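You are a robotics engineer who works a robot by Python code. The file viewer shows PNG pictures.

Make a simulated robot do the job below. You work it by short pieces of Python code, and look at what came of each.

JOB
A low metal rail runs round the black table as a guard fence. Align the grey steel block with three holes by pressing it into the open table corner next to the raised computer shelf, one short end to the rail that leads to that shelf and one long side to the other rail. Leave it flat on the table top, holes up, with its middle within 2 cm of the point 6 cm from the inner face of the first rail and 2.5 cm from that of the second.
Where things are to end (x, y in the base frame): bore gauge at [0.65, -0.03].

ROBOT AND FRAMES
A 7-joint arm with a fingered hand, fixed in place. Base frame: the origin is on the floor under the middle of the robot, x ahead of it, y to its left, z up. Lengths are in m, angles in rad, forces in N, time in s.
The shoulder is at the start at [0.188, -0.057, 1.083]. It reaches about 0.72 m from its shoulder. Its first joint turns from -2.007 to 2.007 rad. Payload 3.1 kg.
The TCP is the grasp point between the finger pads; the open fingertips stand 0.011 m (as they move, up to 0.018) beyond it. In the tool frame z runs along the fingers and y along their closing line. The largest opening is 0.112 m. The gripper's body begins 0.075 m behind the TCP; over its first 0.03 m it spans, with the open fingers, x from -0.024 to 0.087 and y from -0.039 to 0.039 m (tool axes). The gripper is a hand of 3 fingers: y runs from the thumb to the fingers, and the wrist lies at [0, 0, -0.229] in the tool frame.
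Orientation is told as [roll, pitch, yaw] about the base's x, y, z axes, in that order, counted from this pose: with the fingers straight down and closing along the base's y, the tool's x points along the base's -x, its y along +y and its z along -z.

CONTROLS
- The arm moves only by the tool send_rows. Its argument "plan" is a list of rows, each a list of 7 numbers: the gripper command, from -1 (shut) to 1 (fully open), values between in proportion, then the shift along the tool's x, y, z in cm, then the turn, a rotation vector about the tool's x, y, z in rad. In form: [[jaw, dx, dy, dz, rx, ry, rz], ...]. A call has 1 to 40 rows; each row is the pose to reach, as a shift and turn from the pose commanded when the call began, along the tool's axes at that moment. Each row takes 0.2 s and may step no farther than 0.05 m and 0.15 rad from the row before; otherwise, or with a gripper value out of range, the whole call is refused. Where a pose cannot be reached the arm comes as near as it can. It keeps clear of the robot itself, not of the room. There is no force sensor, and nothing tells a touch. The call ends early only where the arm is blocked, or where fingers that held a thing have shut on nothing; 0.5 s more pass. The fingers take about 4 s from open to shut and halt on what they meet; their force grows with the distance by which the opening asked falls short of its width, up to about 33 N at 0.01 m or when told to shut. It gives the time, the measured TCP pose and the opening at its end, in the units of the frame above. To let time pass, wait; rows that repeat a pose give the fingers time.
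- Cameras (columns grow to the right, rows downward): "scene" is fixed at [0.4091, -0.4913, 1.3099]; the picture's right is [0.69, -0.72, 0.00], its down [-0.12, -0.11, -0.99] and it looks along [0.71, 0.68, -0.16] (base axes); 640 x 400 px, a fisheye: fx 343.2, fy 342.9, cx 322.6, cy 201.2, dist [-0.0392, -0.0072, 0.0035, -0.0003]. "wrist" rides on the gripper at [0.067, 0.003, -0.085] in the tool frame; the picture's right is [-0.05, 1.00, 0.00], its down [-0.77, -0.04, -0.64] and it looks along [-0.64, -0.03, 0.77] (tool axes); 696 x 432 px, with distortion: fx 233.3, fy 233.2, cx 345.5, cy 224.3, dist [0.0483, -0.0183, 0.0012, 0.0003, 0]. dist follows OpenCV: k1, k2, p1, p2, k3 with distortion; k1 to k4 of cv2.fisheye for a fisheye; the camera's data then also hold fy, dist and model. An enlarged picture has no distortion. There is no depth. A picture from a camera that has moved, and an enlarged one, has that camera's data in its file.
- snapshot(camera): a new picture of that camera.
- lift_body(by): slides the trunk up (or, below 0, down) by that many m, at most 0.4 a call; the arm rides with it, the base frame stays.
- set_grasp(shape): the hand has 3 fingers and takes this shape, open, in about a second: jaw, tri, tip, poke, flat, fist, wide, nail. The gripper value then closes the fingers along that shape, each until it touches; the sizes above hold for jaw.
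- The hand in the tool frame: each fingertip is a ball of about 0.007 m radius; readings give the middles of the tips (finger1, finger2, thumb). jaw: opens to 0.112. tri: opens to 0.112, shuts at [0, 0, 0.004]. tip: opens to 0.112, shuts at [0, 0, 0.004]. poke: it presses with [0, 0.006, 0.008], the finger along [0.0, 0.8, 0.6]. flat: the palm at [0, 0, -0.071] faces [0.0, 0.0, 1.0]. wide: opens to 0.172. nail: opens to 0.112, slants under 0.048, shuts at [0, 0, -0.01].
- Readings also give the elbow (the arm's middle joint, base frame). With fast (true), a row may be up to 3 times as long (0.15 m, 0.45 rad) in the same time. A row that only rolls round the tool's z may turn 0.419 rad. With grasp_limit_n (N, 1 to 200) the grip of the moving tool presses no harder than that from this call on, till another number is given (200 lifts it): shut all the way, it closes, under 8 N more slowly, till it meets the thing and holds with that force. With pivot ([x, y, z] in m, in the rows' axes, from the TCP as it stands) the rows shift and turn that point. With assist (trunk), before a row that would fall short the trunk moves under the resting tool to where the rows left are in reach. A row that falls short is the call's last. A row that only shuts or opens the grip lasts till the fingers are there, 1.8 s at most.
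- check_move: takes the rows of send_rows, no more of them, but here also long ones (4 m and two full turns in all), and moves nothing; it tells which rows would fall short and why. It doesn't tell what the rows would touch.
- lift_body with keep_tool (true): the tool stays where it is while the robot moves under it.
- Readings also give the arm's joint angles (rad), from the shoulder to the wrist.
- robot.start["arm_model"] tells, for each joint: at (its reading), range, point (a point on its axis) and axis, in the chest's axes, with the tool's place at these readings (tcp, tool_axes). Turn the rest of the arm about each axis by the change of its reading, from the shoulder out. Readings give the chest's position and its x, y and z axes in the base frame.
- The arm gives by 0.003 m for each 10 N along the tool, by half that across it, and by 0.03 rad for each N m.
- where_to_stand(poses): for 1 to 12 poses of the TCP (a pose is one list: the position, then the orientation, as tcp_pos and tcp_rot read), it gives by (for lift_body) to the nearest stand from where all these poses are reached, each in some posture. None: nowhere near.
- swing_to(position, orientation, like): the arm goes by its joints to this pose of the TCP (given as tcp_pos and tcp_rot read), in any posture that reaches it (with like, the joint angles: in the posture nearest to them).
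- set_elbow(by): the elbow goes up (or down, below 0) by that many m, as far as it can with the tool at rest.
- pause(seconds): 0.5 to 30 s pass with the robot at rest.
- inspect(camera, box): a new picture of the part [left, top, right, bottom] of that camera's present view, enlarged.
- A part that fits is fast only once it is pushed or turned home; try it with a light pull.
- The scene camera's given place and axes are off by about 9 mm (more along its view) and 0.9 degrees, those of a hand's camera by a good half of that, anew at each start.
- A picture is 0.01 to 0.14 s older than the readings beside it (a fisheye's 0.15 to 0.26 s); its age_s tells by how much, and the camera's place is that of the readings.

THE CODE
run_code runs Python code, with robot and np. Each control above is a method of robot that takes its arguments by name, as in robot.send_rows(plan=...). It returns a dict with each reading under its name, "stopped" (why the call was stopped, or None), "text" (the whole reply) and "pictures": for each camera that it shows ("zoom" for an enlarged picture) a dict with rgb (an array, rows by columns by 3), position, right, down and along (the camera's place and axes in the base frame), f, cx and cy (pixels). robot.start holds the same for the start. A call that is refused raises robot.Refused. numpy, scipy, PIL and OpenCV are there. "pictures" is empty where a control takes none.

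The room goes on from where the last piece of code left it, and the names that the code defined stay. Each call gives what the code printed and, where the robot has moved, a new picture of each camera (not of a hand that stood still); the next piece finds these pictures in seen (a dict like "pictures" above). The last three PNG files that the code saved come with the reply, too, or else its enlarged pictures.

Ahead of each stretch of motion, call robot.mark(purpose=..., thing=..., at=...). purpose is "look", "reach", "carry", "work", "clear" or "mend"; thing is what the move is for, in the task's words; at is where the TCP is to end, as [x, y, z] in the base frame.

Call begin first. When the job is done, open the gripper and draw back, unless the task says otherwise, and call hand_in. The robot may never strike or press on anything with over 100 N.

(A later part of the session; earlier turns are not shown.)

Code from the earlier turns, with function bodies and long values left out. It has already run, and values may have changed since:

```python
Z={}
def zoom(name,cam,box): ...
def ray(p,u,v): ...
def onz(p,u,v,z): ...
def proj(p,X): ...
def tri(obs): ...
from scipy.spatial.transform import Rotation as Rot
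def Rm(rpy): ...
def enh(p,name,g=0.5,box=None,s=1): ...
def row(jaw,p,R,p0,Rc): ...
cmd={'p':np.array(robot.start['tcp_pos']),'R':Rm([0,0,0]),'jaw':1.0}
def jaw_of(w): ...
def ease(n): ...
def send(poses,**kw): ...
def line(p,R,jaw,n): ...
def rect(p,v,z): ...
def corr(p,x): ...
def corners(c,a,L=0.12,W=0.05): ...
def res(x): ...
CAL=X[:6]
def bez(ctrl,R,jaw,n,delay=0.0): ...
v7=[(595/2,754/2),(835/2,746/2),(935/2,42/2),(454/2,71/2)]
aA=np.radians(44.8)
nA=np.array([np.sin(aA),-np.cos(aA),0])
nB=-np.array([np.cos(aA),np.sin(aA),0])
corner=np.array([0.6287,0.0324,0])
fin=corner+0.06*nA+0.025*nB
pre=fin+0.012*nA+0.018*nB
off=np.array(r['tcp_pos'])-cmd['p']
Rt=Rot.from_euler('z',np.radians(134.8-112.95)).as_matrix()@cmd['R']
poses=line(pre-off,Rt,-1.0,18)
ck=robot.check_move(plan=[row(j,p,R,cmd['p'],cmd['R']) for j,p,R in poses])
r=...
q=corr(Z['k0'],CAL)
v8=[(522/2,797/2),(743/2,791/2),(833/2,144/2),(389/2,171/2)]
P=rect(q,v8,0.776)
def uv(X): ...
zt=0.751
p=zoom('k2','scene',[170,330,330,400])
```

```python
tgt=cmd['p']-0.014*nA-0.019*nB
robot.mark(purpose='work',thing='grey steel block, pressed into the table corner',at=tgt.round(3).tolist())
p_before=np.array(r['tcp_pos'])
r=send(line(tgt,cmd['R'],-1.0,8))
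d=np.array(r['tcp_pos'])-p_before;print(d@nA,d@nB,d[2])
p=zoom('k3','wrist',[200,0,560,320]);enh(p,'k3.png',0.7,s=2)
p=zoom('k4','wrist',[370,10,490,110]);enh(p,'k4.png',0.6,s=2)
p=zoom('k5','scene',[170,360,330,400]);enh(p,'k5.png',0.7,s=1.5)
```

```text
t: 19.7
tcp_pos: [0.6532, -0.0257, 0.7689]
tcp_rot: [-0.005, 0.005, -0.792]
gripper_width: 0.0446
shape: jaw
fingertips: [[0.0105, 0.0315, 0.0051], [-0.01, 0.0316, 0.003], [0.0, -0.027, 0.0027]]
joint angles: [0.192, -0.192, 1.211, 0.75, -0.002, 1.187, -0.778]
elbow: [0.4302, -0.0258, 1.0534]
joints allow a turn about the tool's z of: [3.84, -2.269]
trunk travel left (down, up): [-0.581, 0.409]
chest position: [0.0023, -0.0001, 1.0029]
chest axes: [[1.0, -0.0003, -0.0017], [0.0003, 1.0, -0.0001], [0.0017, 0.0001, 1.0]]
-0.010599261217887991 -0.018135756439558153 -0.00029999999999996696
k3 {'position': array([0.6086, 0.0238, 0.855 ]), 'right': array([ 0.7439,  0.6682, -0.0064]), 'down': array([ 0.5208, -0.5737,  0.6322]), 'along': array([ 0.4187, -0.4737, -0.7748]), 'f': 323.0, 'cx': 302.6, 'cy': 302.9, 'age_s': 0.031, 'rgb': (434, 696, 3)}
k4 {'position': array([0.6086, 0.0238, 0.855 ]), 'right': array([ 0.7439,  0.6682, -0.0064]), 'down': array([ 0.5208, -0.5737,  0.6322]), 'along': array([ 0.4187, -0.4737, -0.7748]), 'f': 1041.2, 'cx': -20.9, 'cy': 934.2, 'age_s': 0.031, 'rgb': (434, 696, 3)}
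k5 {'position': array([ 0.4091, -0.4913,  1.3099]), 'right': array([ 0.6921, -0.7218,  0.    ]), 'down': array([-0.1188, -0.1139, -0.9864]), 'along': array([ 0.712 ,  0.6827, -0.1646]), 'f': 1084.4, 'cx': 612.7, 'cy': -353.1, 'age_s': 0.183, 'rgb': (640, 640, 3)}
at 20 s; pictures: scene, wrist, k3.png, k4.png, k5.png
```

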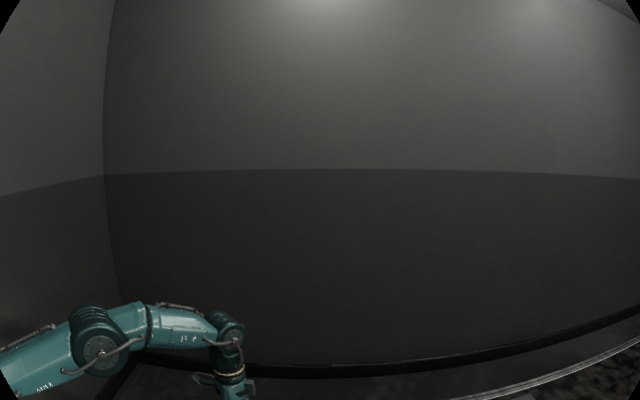

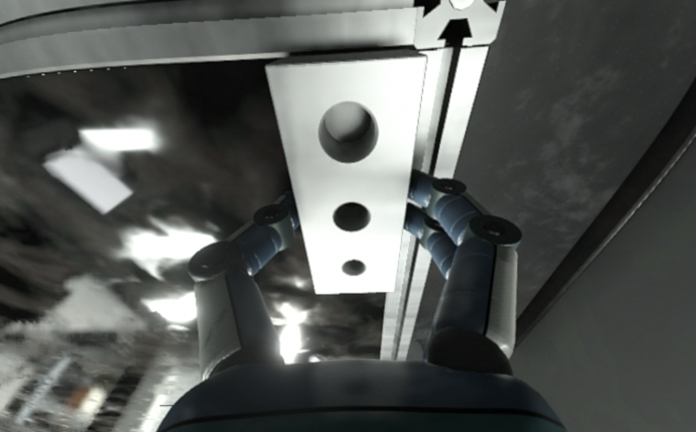

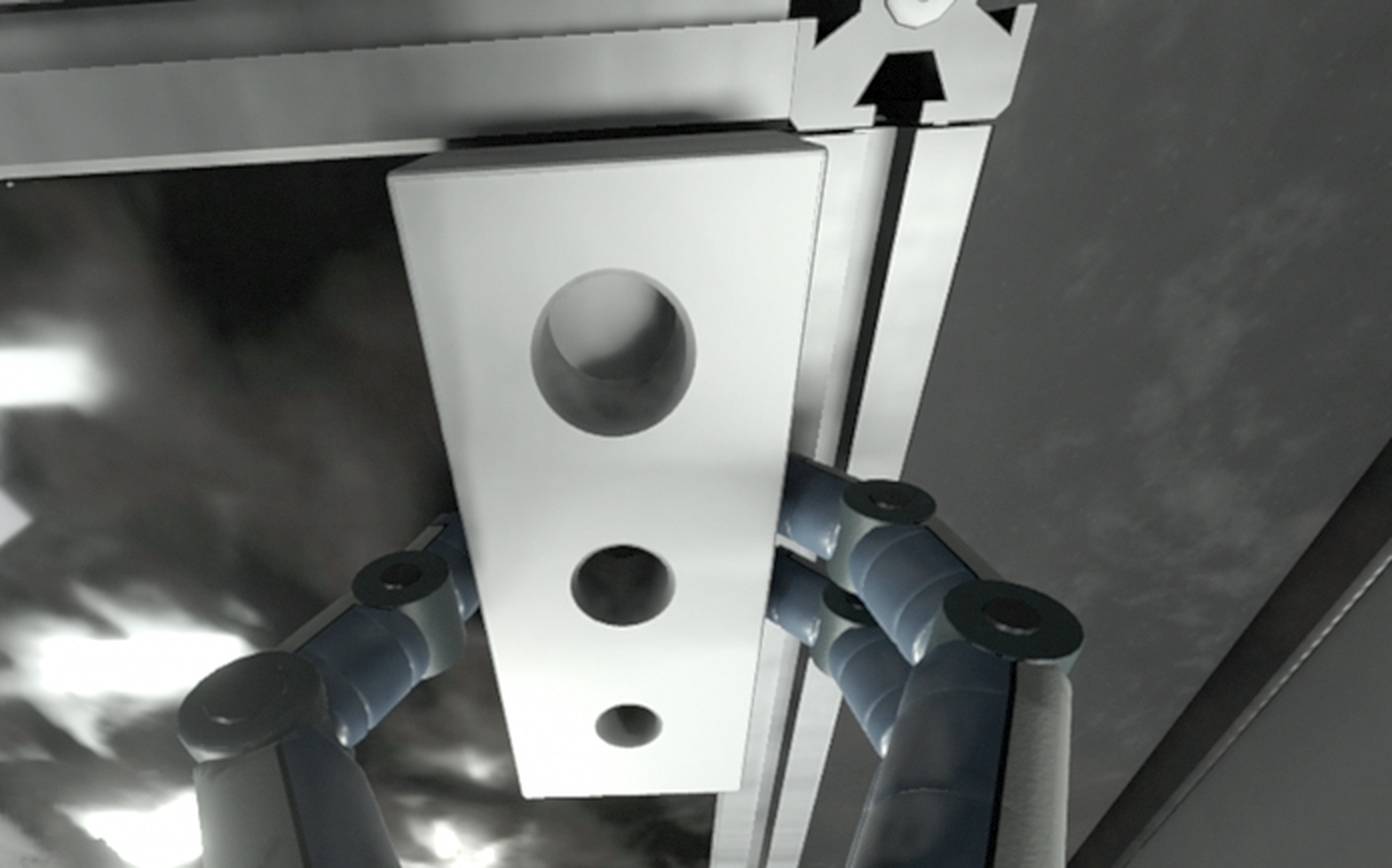

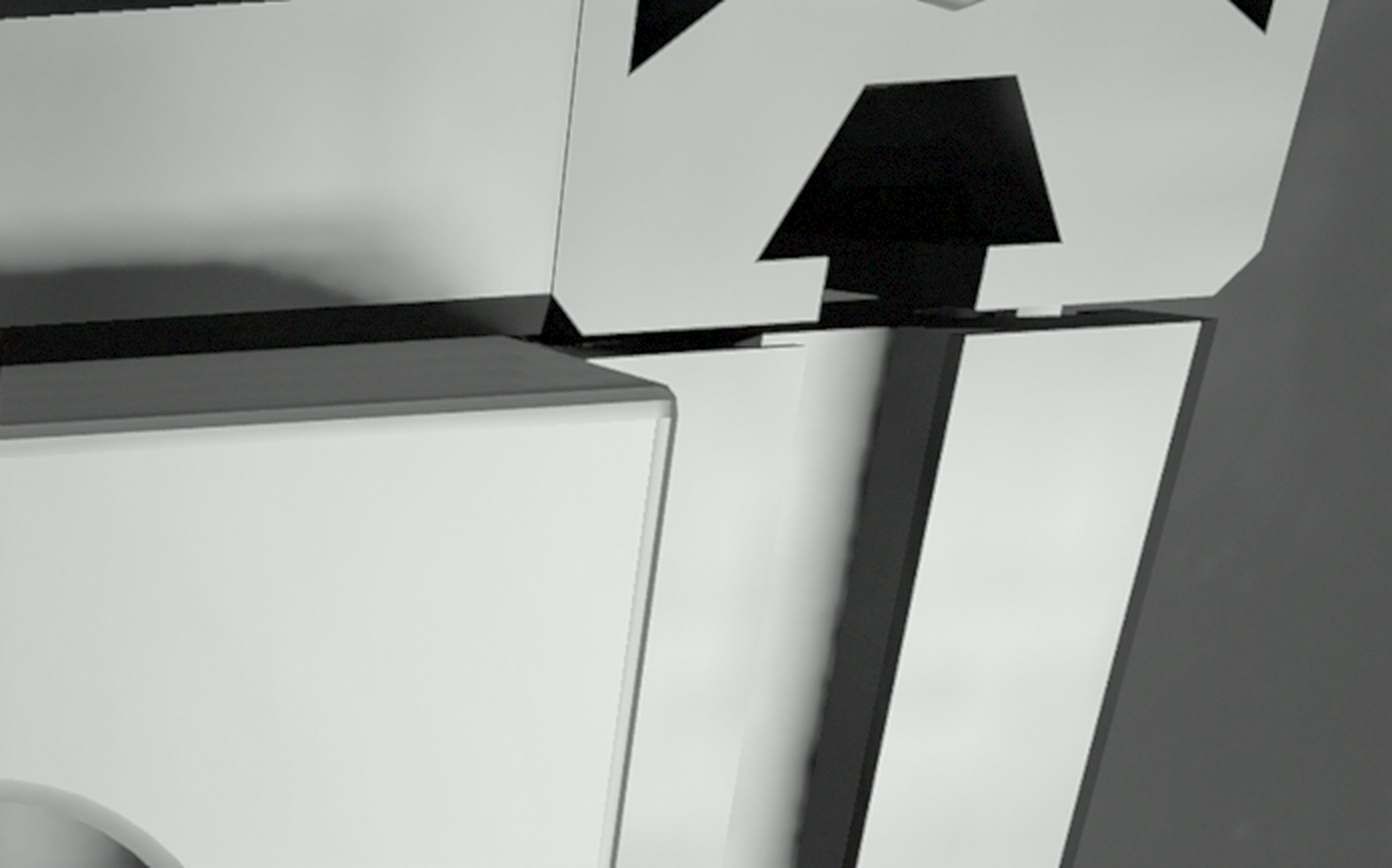

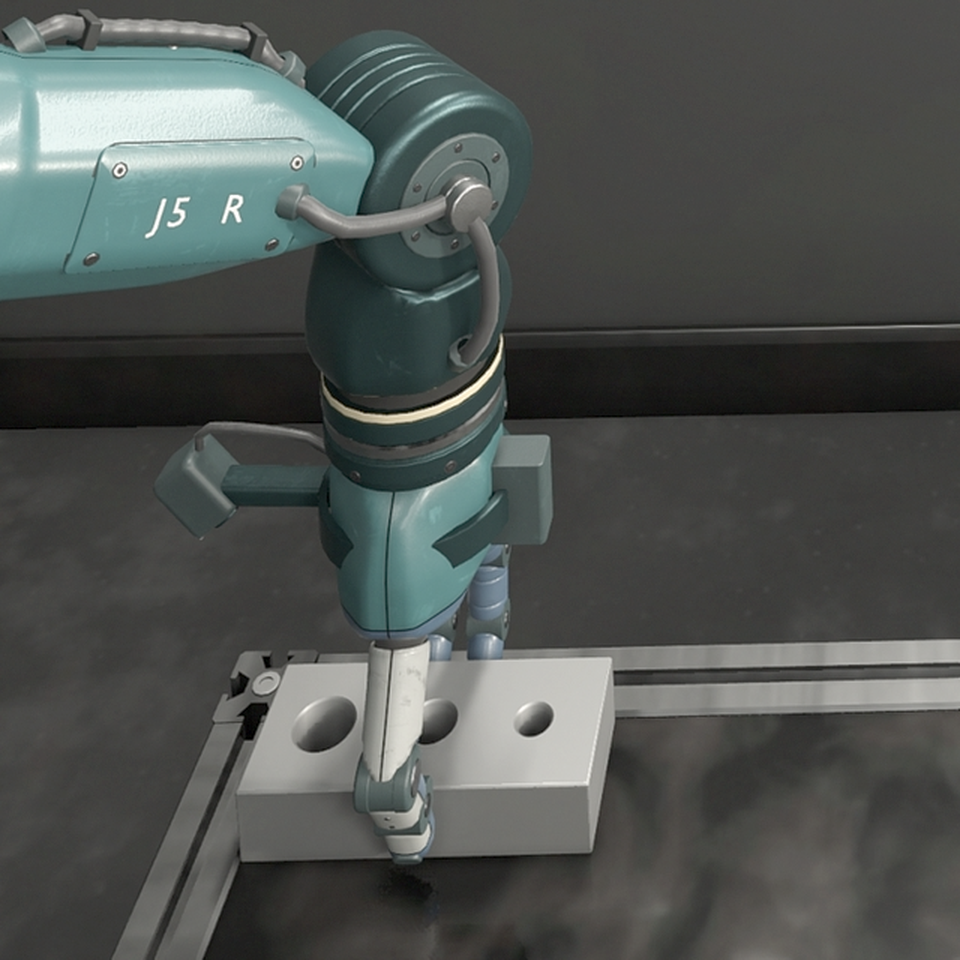

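```python
q0=corr(Z['k0'],CAL);q3=corr(Z['k3'],CAL)
a=onz(q0,1146/2,15/2,0.75)-q0['position'];b=onz(q3,990/2,126/2,0.75)-q3['position']
print('camera moved',(a-b)@nA,(a-b)@nB,'asked -0.014 -0.019')
v9=[(522/2,799/2),(740/2,791/2),(829/2,147/2),(386/2,177/2)]
P=rect(q3,v9,0.776);print('top',[uv(x) for x in P])
for zt in (0.746,0.75):
    print('A',[uv(onz(q3,u/2,v/2,zt)) for u,v in [(0,178),(440,152),(786,131)]])
    print('B',[uv(onz(q3,u/2,v/2,zt)) for u,v in [(783,133),(717,795),(711,865)]])
p=zoom('k6','wrist',[365,275,425,335]);enh(p,'k6.png',0.7,s=1.5)
p=zoom('k7','wrist',[240,35,320,85]);enh(p,'k7.png',0.7,s=1.5)
```

```text
camera moved -0.011090145210481298 -0.016537018347062428 asked -0.014 -0.019
0.776 [0.1204 0.05   0.1196 0.0498] [ 0.6537 -0.0264  0.776 ] 134.58
top [array([0.1198, 0.049 ]), array([ 0.1188, -0.001 ]), array([-0.0008, -0.0014]), array([-0.0005,  0.0484])]
A [array([-0.001 ,  0.1166]), array([-0.0008,  0.0484]), array([-0.0007, -0.0029])]
B [array([-0.0005, -0.0025]), array([ 0.1639, -0.0021]), array([ 0.205 , -0.0024])]
A [array([-0.0013,  0.1134]), array([-0.001 ,  0.0475]), array([-0.0009, -0.0021])]
B [array([-0.0007, -0.0017]), array([ 0.1581, -0.0013]), array([ 0.1977, -0.0015])]
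k6 {'position': array([0.6086, 0.0238, 0.855 ]), 'right': array([ 0.7439,  0.6682, -0.0064]), 'down': array([ 0.5208, -0.5737,  0.6322]), 'along': array([ 0.4187, -0.4737, -0.7748]), 'f': 1711.2, 'cx': -12.2, 'cy': -368.7, 'age_s': 0.031, 'rgb': (434, 696, 3)}
k7 {'position': array([0.6086, 0.0238, 0.855 ]), 'right': array([ 0.7439,  0.6682, -0.0064]), 'down': array([ 0.5208, -0.5737,  0.6322]), 'along': array([ 0.4187, -0.4737, -0.7748]), 'f': 2068.6, 'cx': 917.8, 'cy': 1646.4, 'age_s': 0.031, 'rgb': (434, 696, 3)}
at 20 s; pictures: k6.png, k7.png
```

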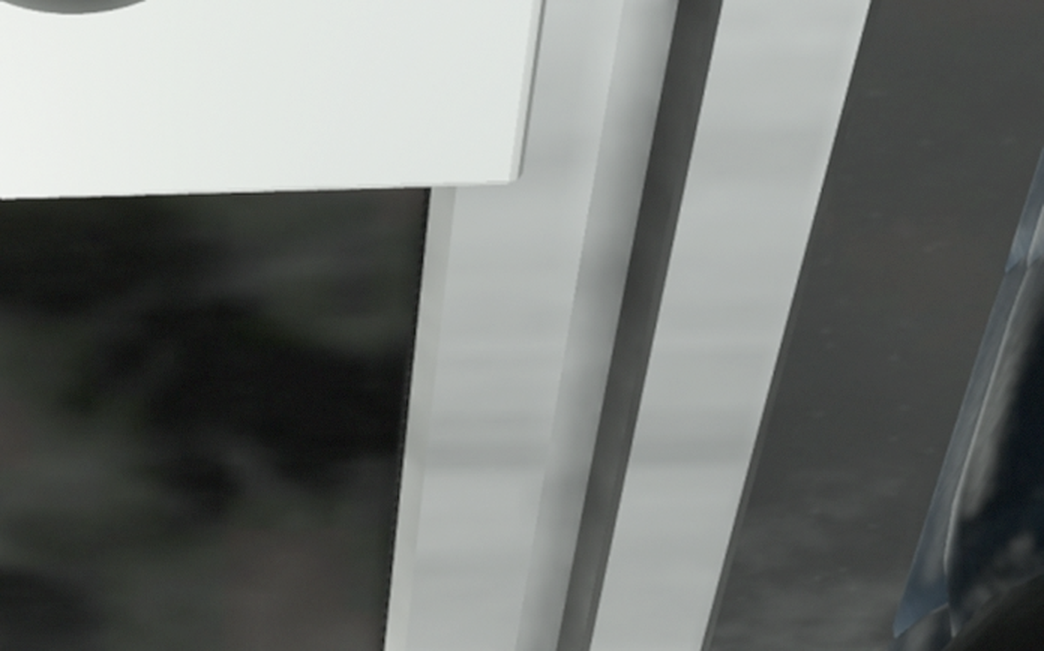

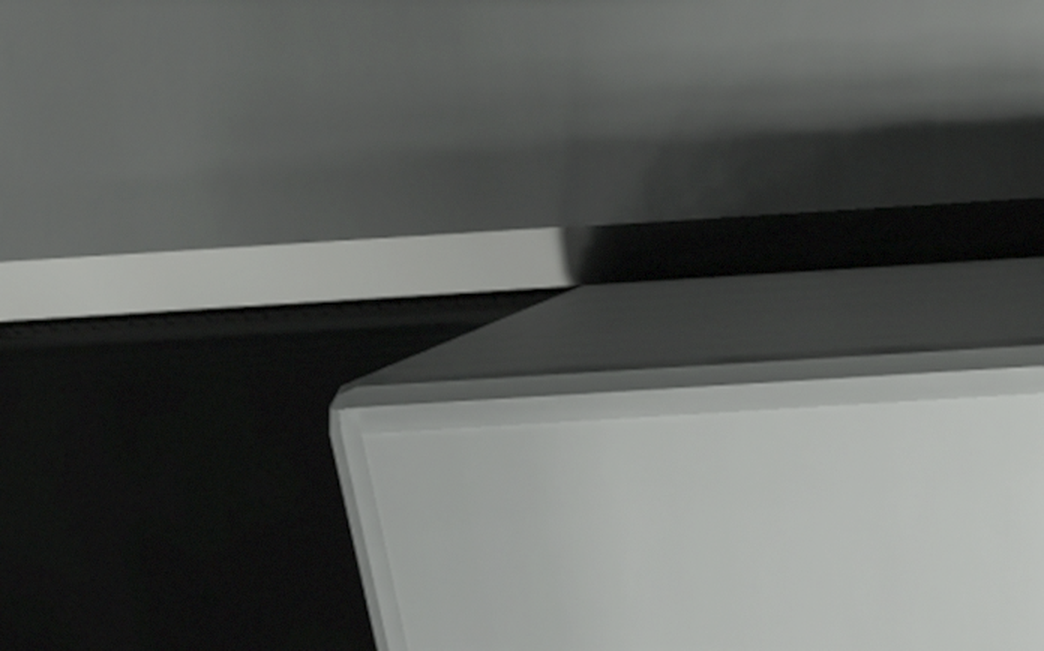

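```python
robot.mark(purpose='clear',thing='grey steel block with three holes',at=[0.635,-0.015,0.88])
r=send([(jaw_of(0.076),cmd['p'],cmd['R'])])
p=zoom('m0','wrist',[200,0,560,320]);enh(p,'m0.png',0.7,s=2)
p=zoom('m1','wrist',[370,10,490,110]);enh(p,'m1.png',0.6,s=2)
```

```text
t: 21.9
tcp_pos: [0.6513, -0.0254, 0.7681]
tcp_rot: [-0.007, 0.007, -0.79]
gripper_width: 0.0765
shape: jaw
fingertips: [[0.0098, 0.0442, 0.006], [-0.0099, 0.0454, 0.005], [-0.0004, -0.0458, 0.0025]]
joint angles: [0.19, -0.194, 1.21, 0.756, 0.002, 1.183, -0.777]
elbow: [0.4292, -0.0244, 1.054]
joints allow a turn about the tool's z of: [3.84, -2.269]
trunk travel left (down, up): [-0.581, 0.409]
chest position: [0.0037, 0.0007, 1.0027]
chest axes: [[1.0, 0.0, -0.0024], [0.0, 1.0, -0.0008], [0.0024, 0.0008, 1.0]]
m0 {'position': array([0.6082, 0.0258, 0.8536]), 'right': array([ 0.7427,  0.6697, -0.0068]), 'down': array([ 0.5223, -0.5728,  0.6318]), 'along': array([ 0.4192, -0.4728, -0.7751]), 'f': 323.0, 'cx': 302.6, 'cy': 302.9, 'age_s': 0.024, 'rgb': (434, 696, 3)}
m1 {'position': array([0.6082, 0.0258, 0.8536]), 'right': array([ 0.7427,  0.6697, -0.0068]), 'down': array([ 0.5223, -0.5728,  0.6318]), 'along': array([ 0.4192, -0.4728, -0.7751]), 'f': 1041.2, 'cx': -20.9, 'cy': 934.2, 'age_s': 0.024, 'rgb': (434, 696, 3)}
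at 22 s; pictures: scene, wrist, m0.png, m1.png
```

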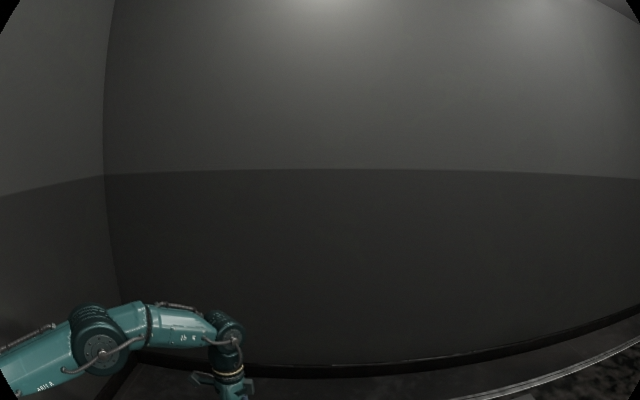

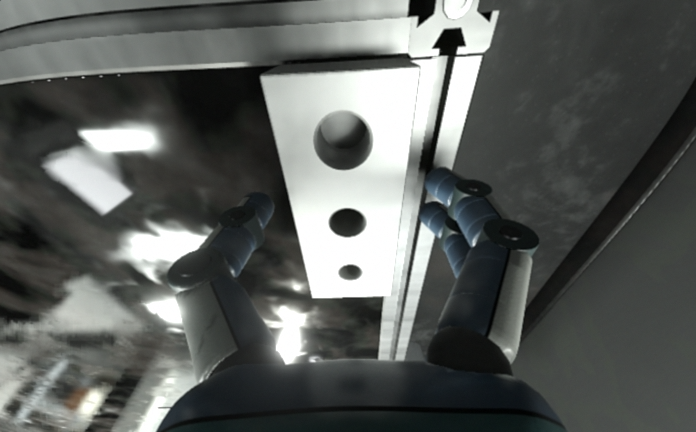

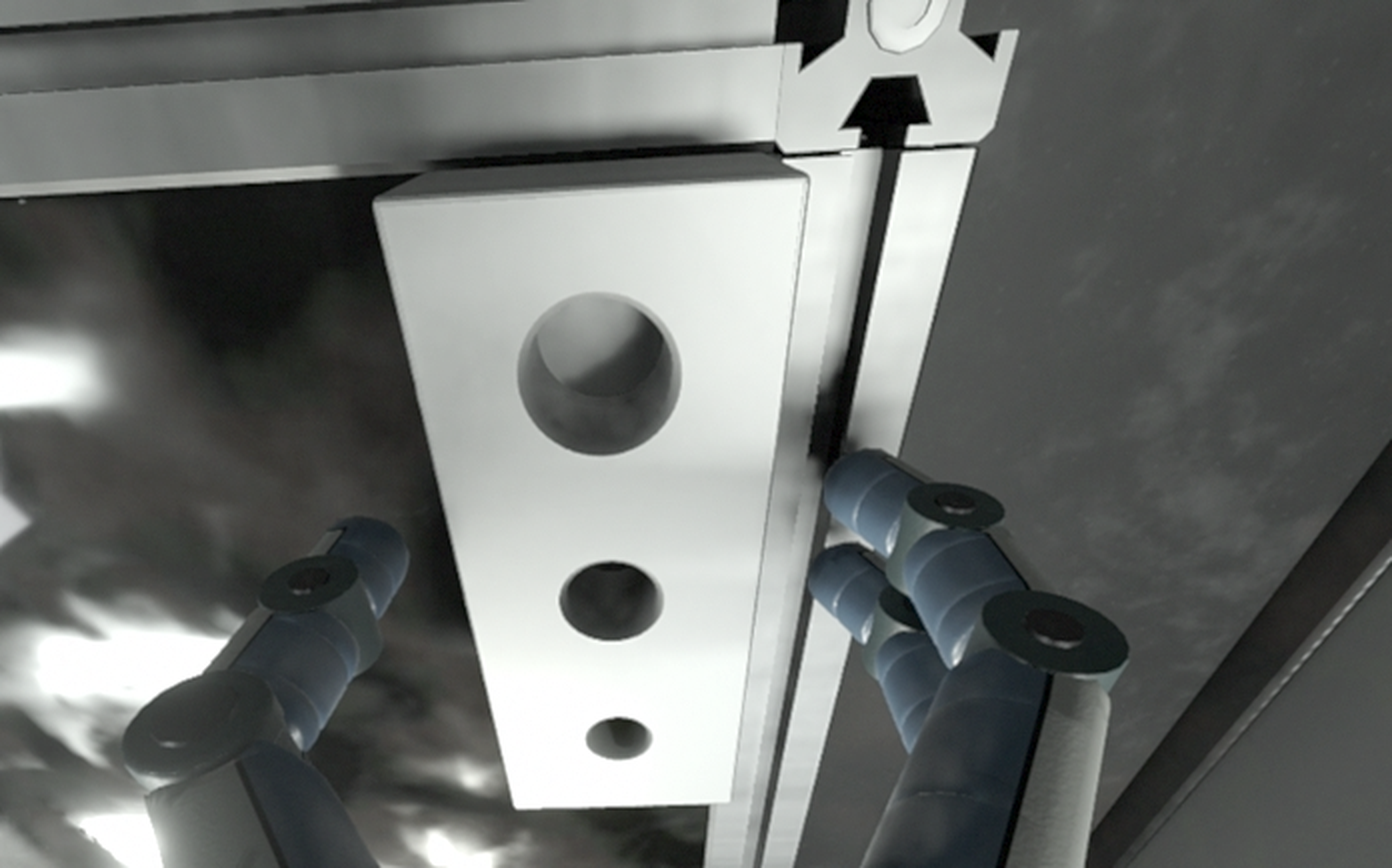

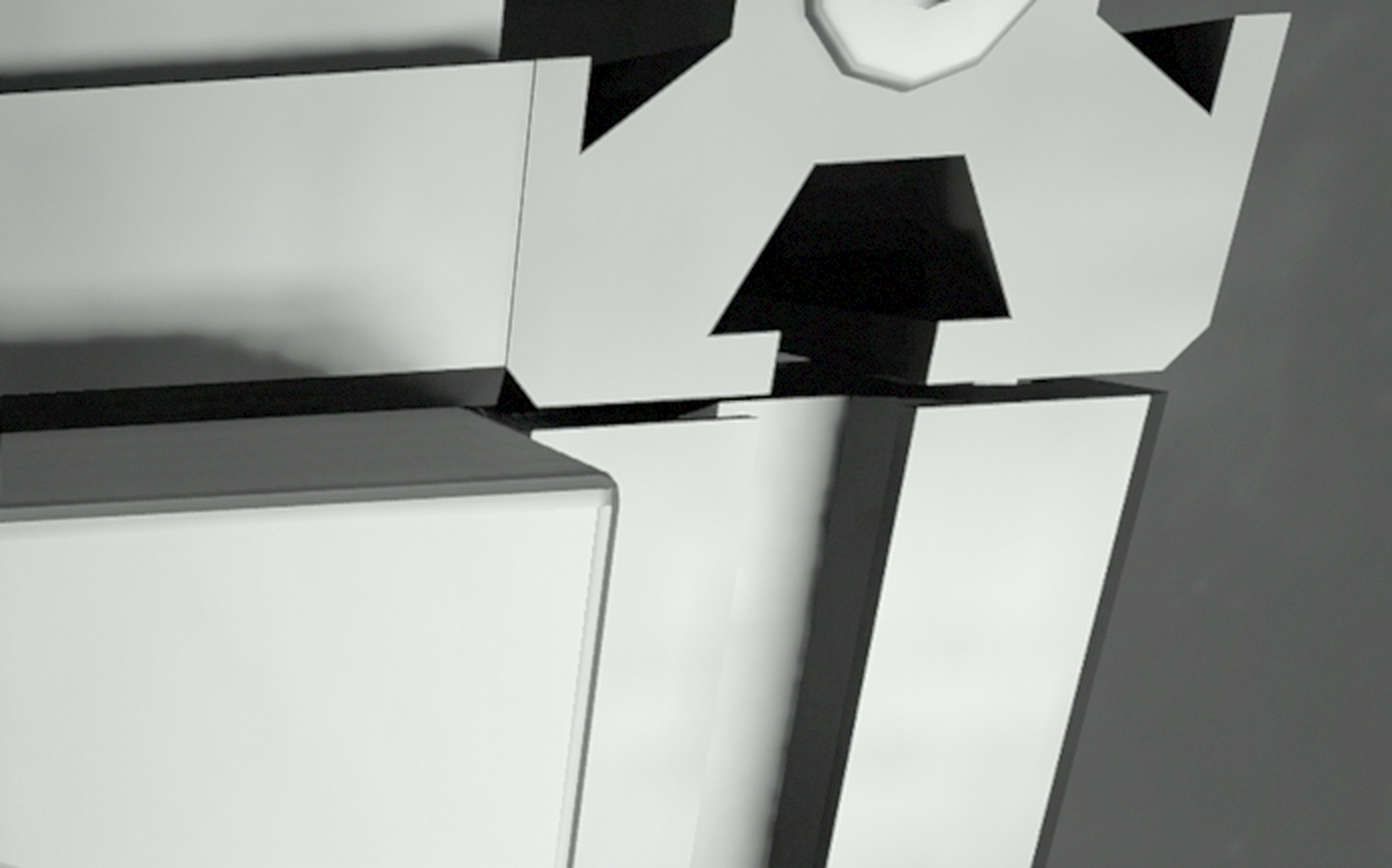

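```python
c=cmd['p'].copy()
poses=bez([c+[0,0,0.06],c+[-0.005,0.005,0.11],[0.605,0.025,0.91]],cmd['R'],1.0,9,0.1)
ck=robot.check_move(plan=[row(j,p,R,cmd['p'],cmd['R']) for j,p,R in poses]);print(ck['text'])
if 'every row' in ck['text']:
    robot.mark(purpose='clear',thing='grey steel block with three holes',at=[0.605,0.025,0.91])
    r=send(poses)
    p=zoom('n0','wrist',[270,100,450,270]);enh(p,'n0.png',0.8,s=2)
    p=zoom('n1','scene',[170,360,330,400]);enh(p,'n1.png',0.7,s=1.5)
```

```text
every row is in reach
fingertips at the last pose, as now bent (base frame): [[0.629, 0.065, 0.901], [0.644, 0.052, 0.901], [0.573, -0.005, 0.904]]
t: 24.2
tcp_pos: [0.6056, 0.0281, 0.907]
tcp_rot: [-0.007, 0.007, -0.79]
gripper_width: 0.1121
shape: jaw
fingertips: [[0.0101, 0.0622, 0.0049], [-0.0104, 0.0628, 0.0047], [0.0006, -0.0634, 0.0027]]
joint angles: [0.183, -0.312, 0.731, 1.066, 0.002, 1.351, -0.653]
elbow: [0.3785, -0.0039, 1.1536]
joints allow a turn about the tool's z of: [3.84, -2.443]
trunk travel left (down, up): [-0.581, 0.409]
chest position: [0.0034, 0.0009, 1.0027]
chest axes: [[1.0, 0.0, -0.0021], [0.0, 1.0, -0.001], [0.0021, 0.001, 1.0]]
n0 {'position': array([0.5623, 0.0783, 0.9939]), 'right': array([ 0.7427,  0.6696, -0.0081]), 'down': array([ 0.523 , -0.5723,  0.6317]), 'along': array([ 0.4184, -0.4734, -0.7752]), 'f': 600.3, 'cx': 311.4, 'cy': 316.7, 'age_s': 0.049, 'rgb': (434, 696, 3)}
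n1 {'position': array([ 0.4091, -0.4913,  1.3099]), 'right': array([ 0.6921, -0.7218,  0.    ]), 'down': array([-0.1188, -0.1139, -0.9864]), 'along': array([ 0.712 ,  0.6827, -0.1646]), 'f': 1084.4, 'cx': 612.7, 'cy': -353.1, 'age_s': 0.201, 'rgb': (640, 640, 3)}
at 24 s; pictures: scene, wrist, n0.png, n1.png
```

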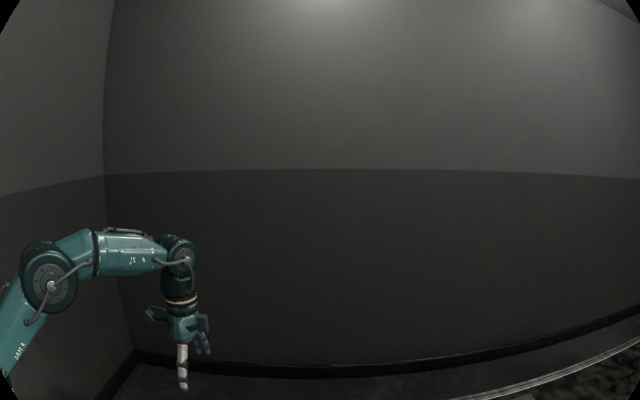

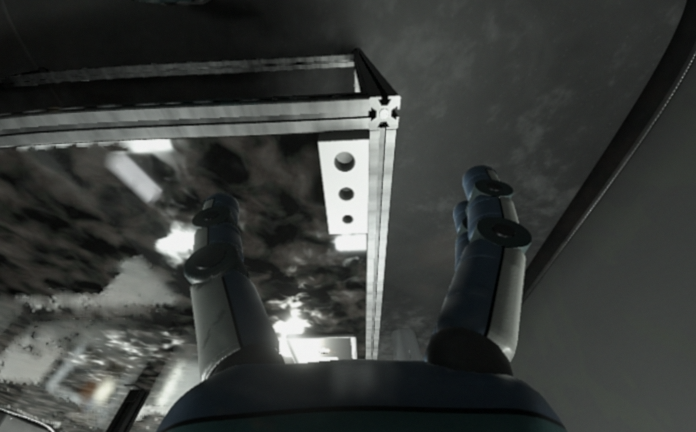

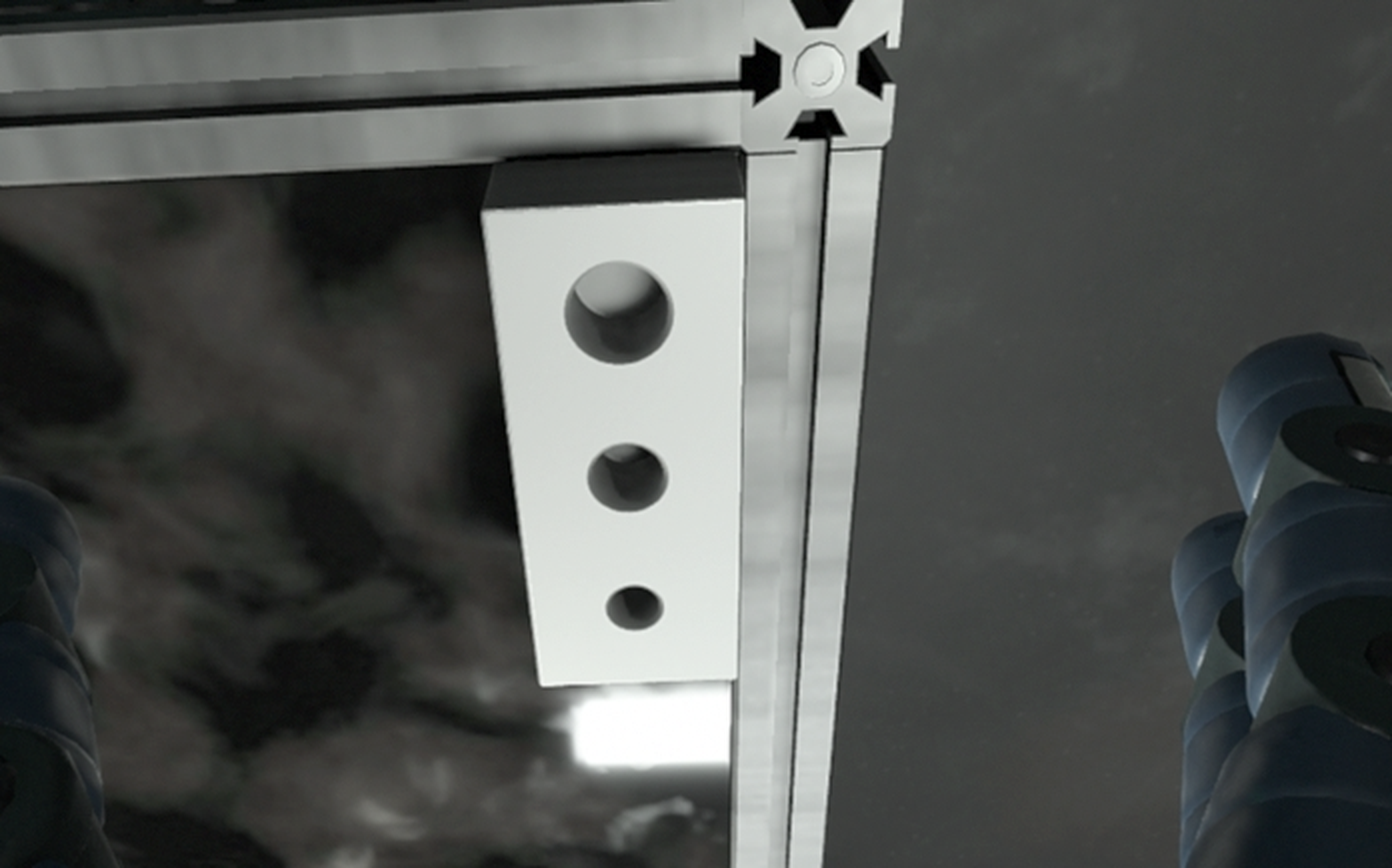

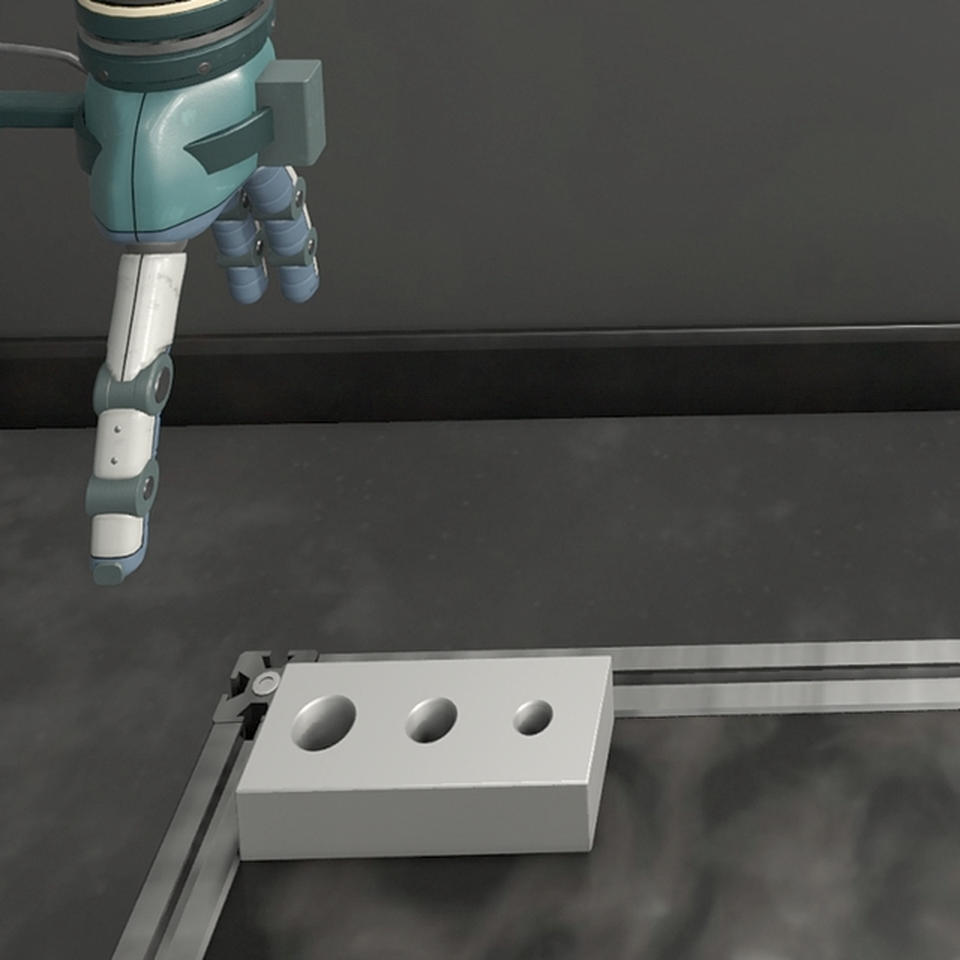

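```python
q=corr(Z['n0'],CAL)
P=rect(q,[(539/2,688/2),(737/2,680/2),(745/2,198/2),(481/2,209/2)],0.776)
A=np.mean([uv(onz(q,u/2,v/2,0.749))[0] for u,v in [(0,187),(490,165)]])
B=np.mean([uv(onz(q,u/2,v/2,0.749))[1] for u,v in [(731,690),(729,860)]])
m=uv(P.mean(0));print('middle from first rail',m[0]-A,'from second',m[1]-B)
```

```text
0.776 [0.121  0.0498 0.1202 0.0498] [ 0.6536 -0.0281  0.776 ] 134.62
middle from first rail 0.0602 from second 0.025
at 24 s; pictures: none, as the robot has not moved
```

Request:
hand_in()

```text
Handed in.
```

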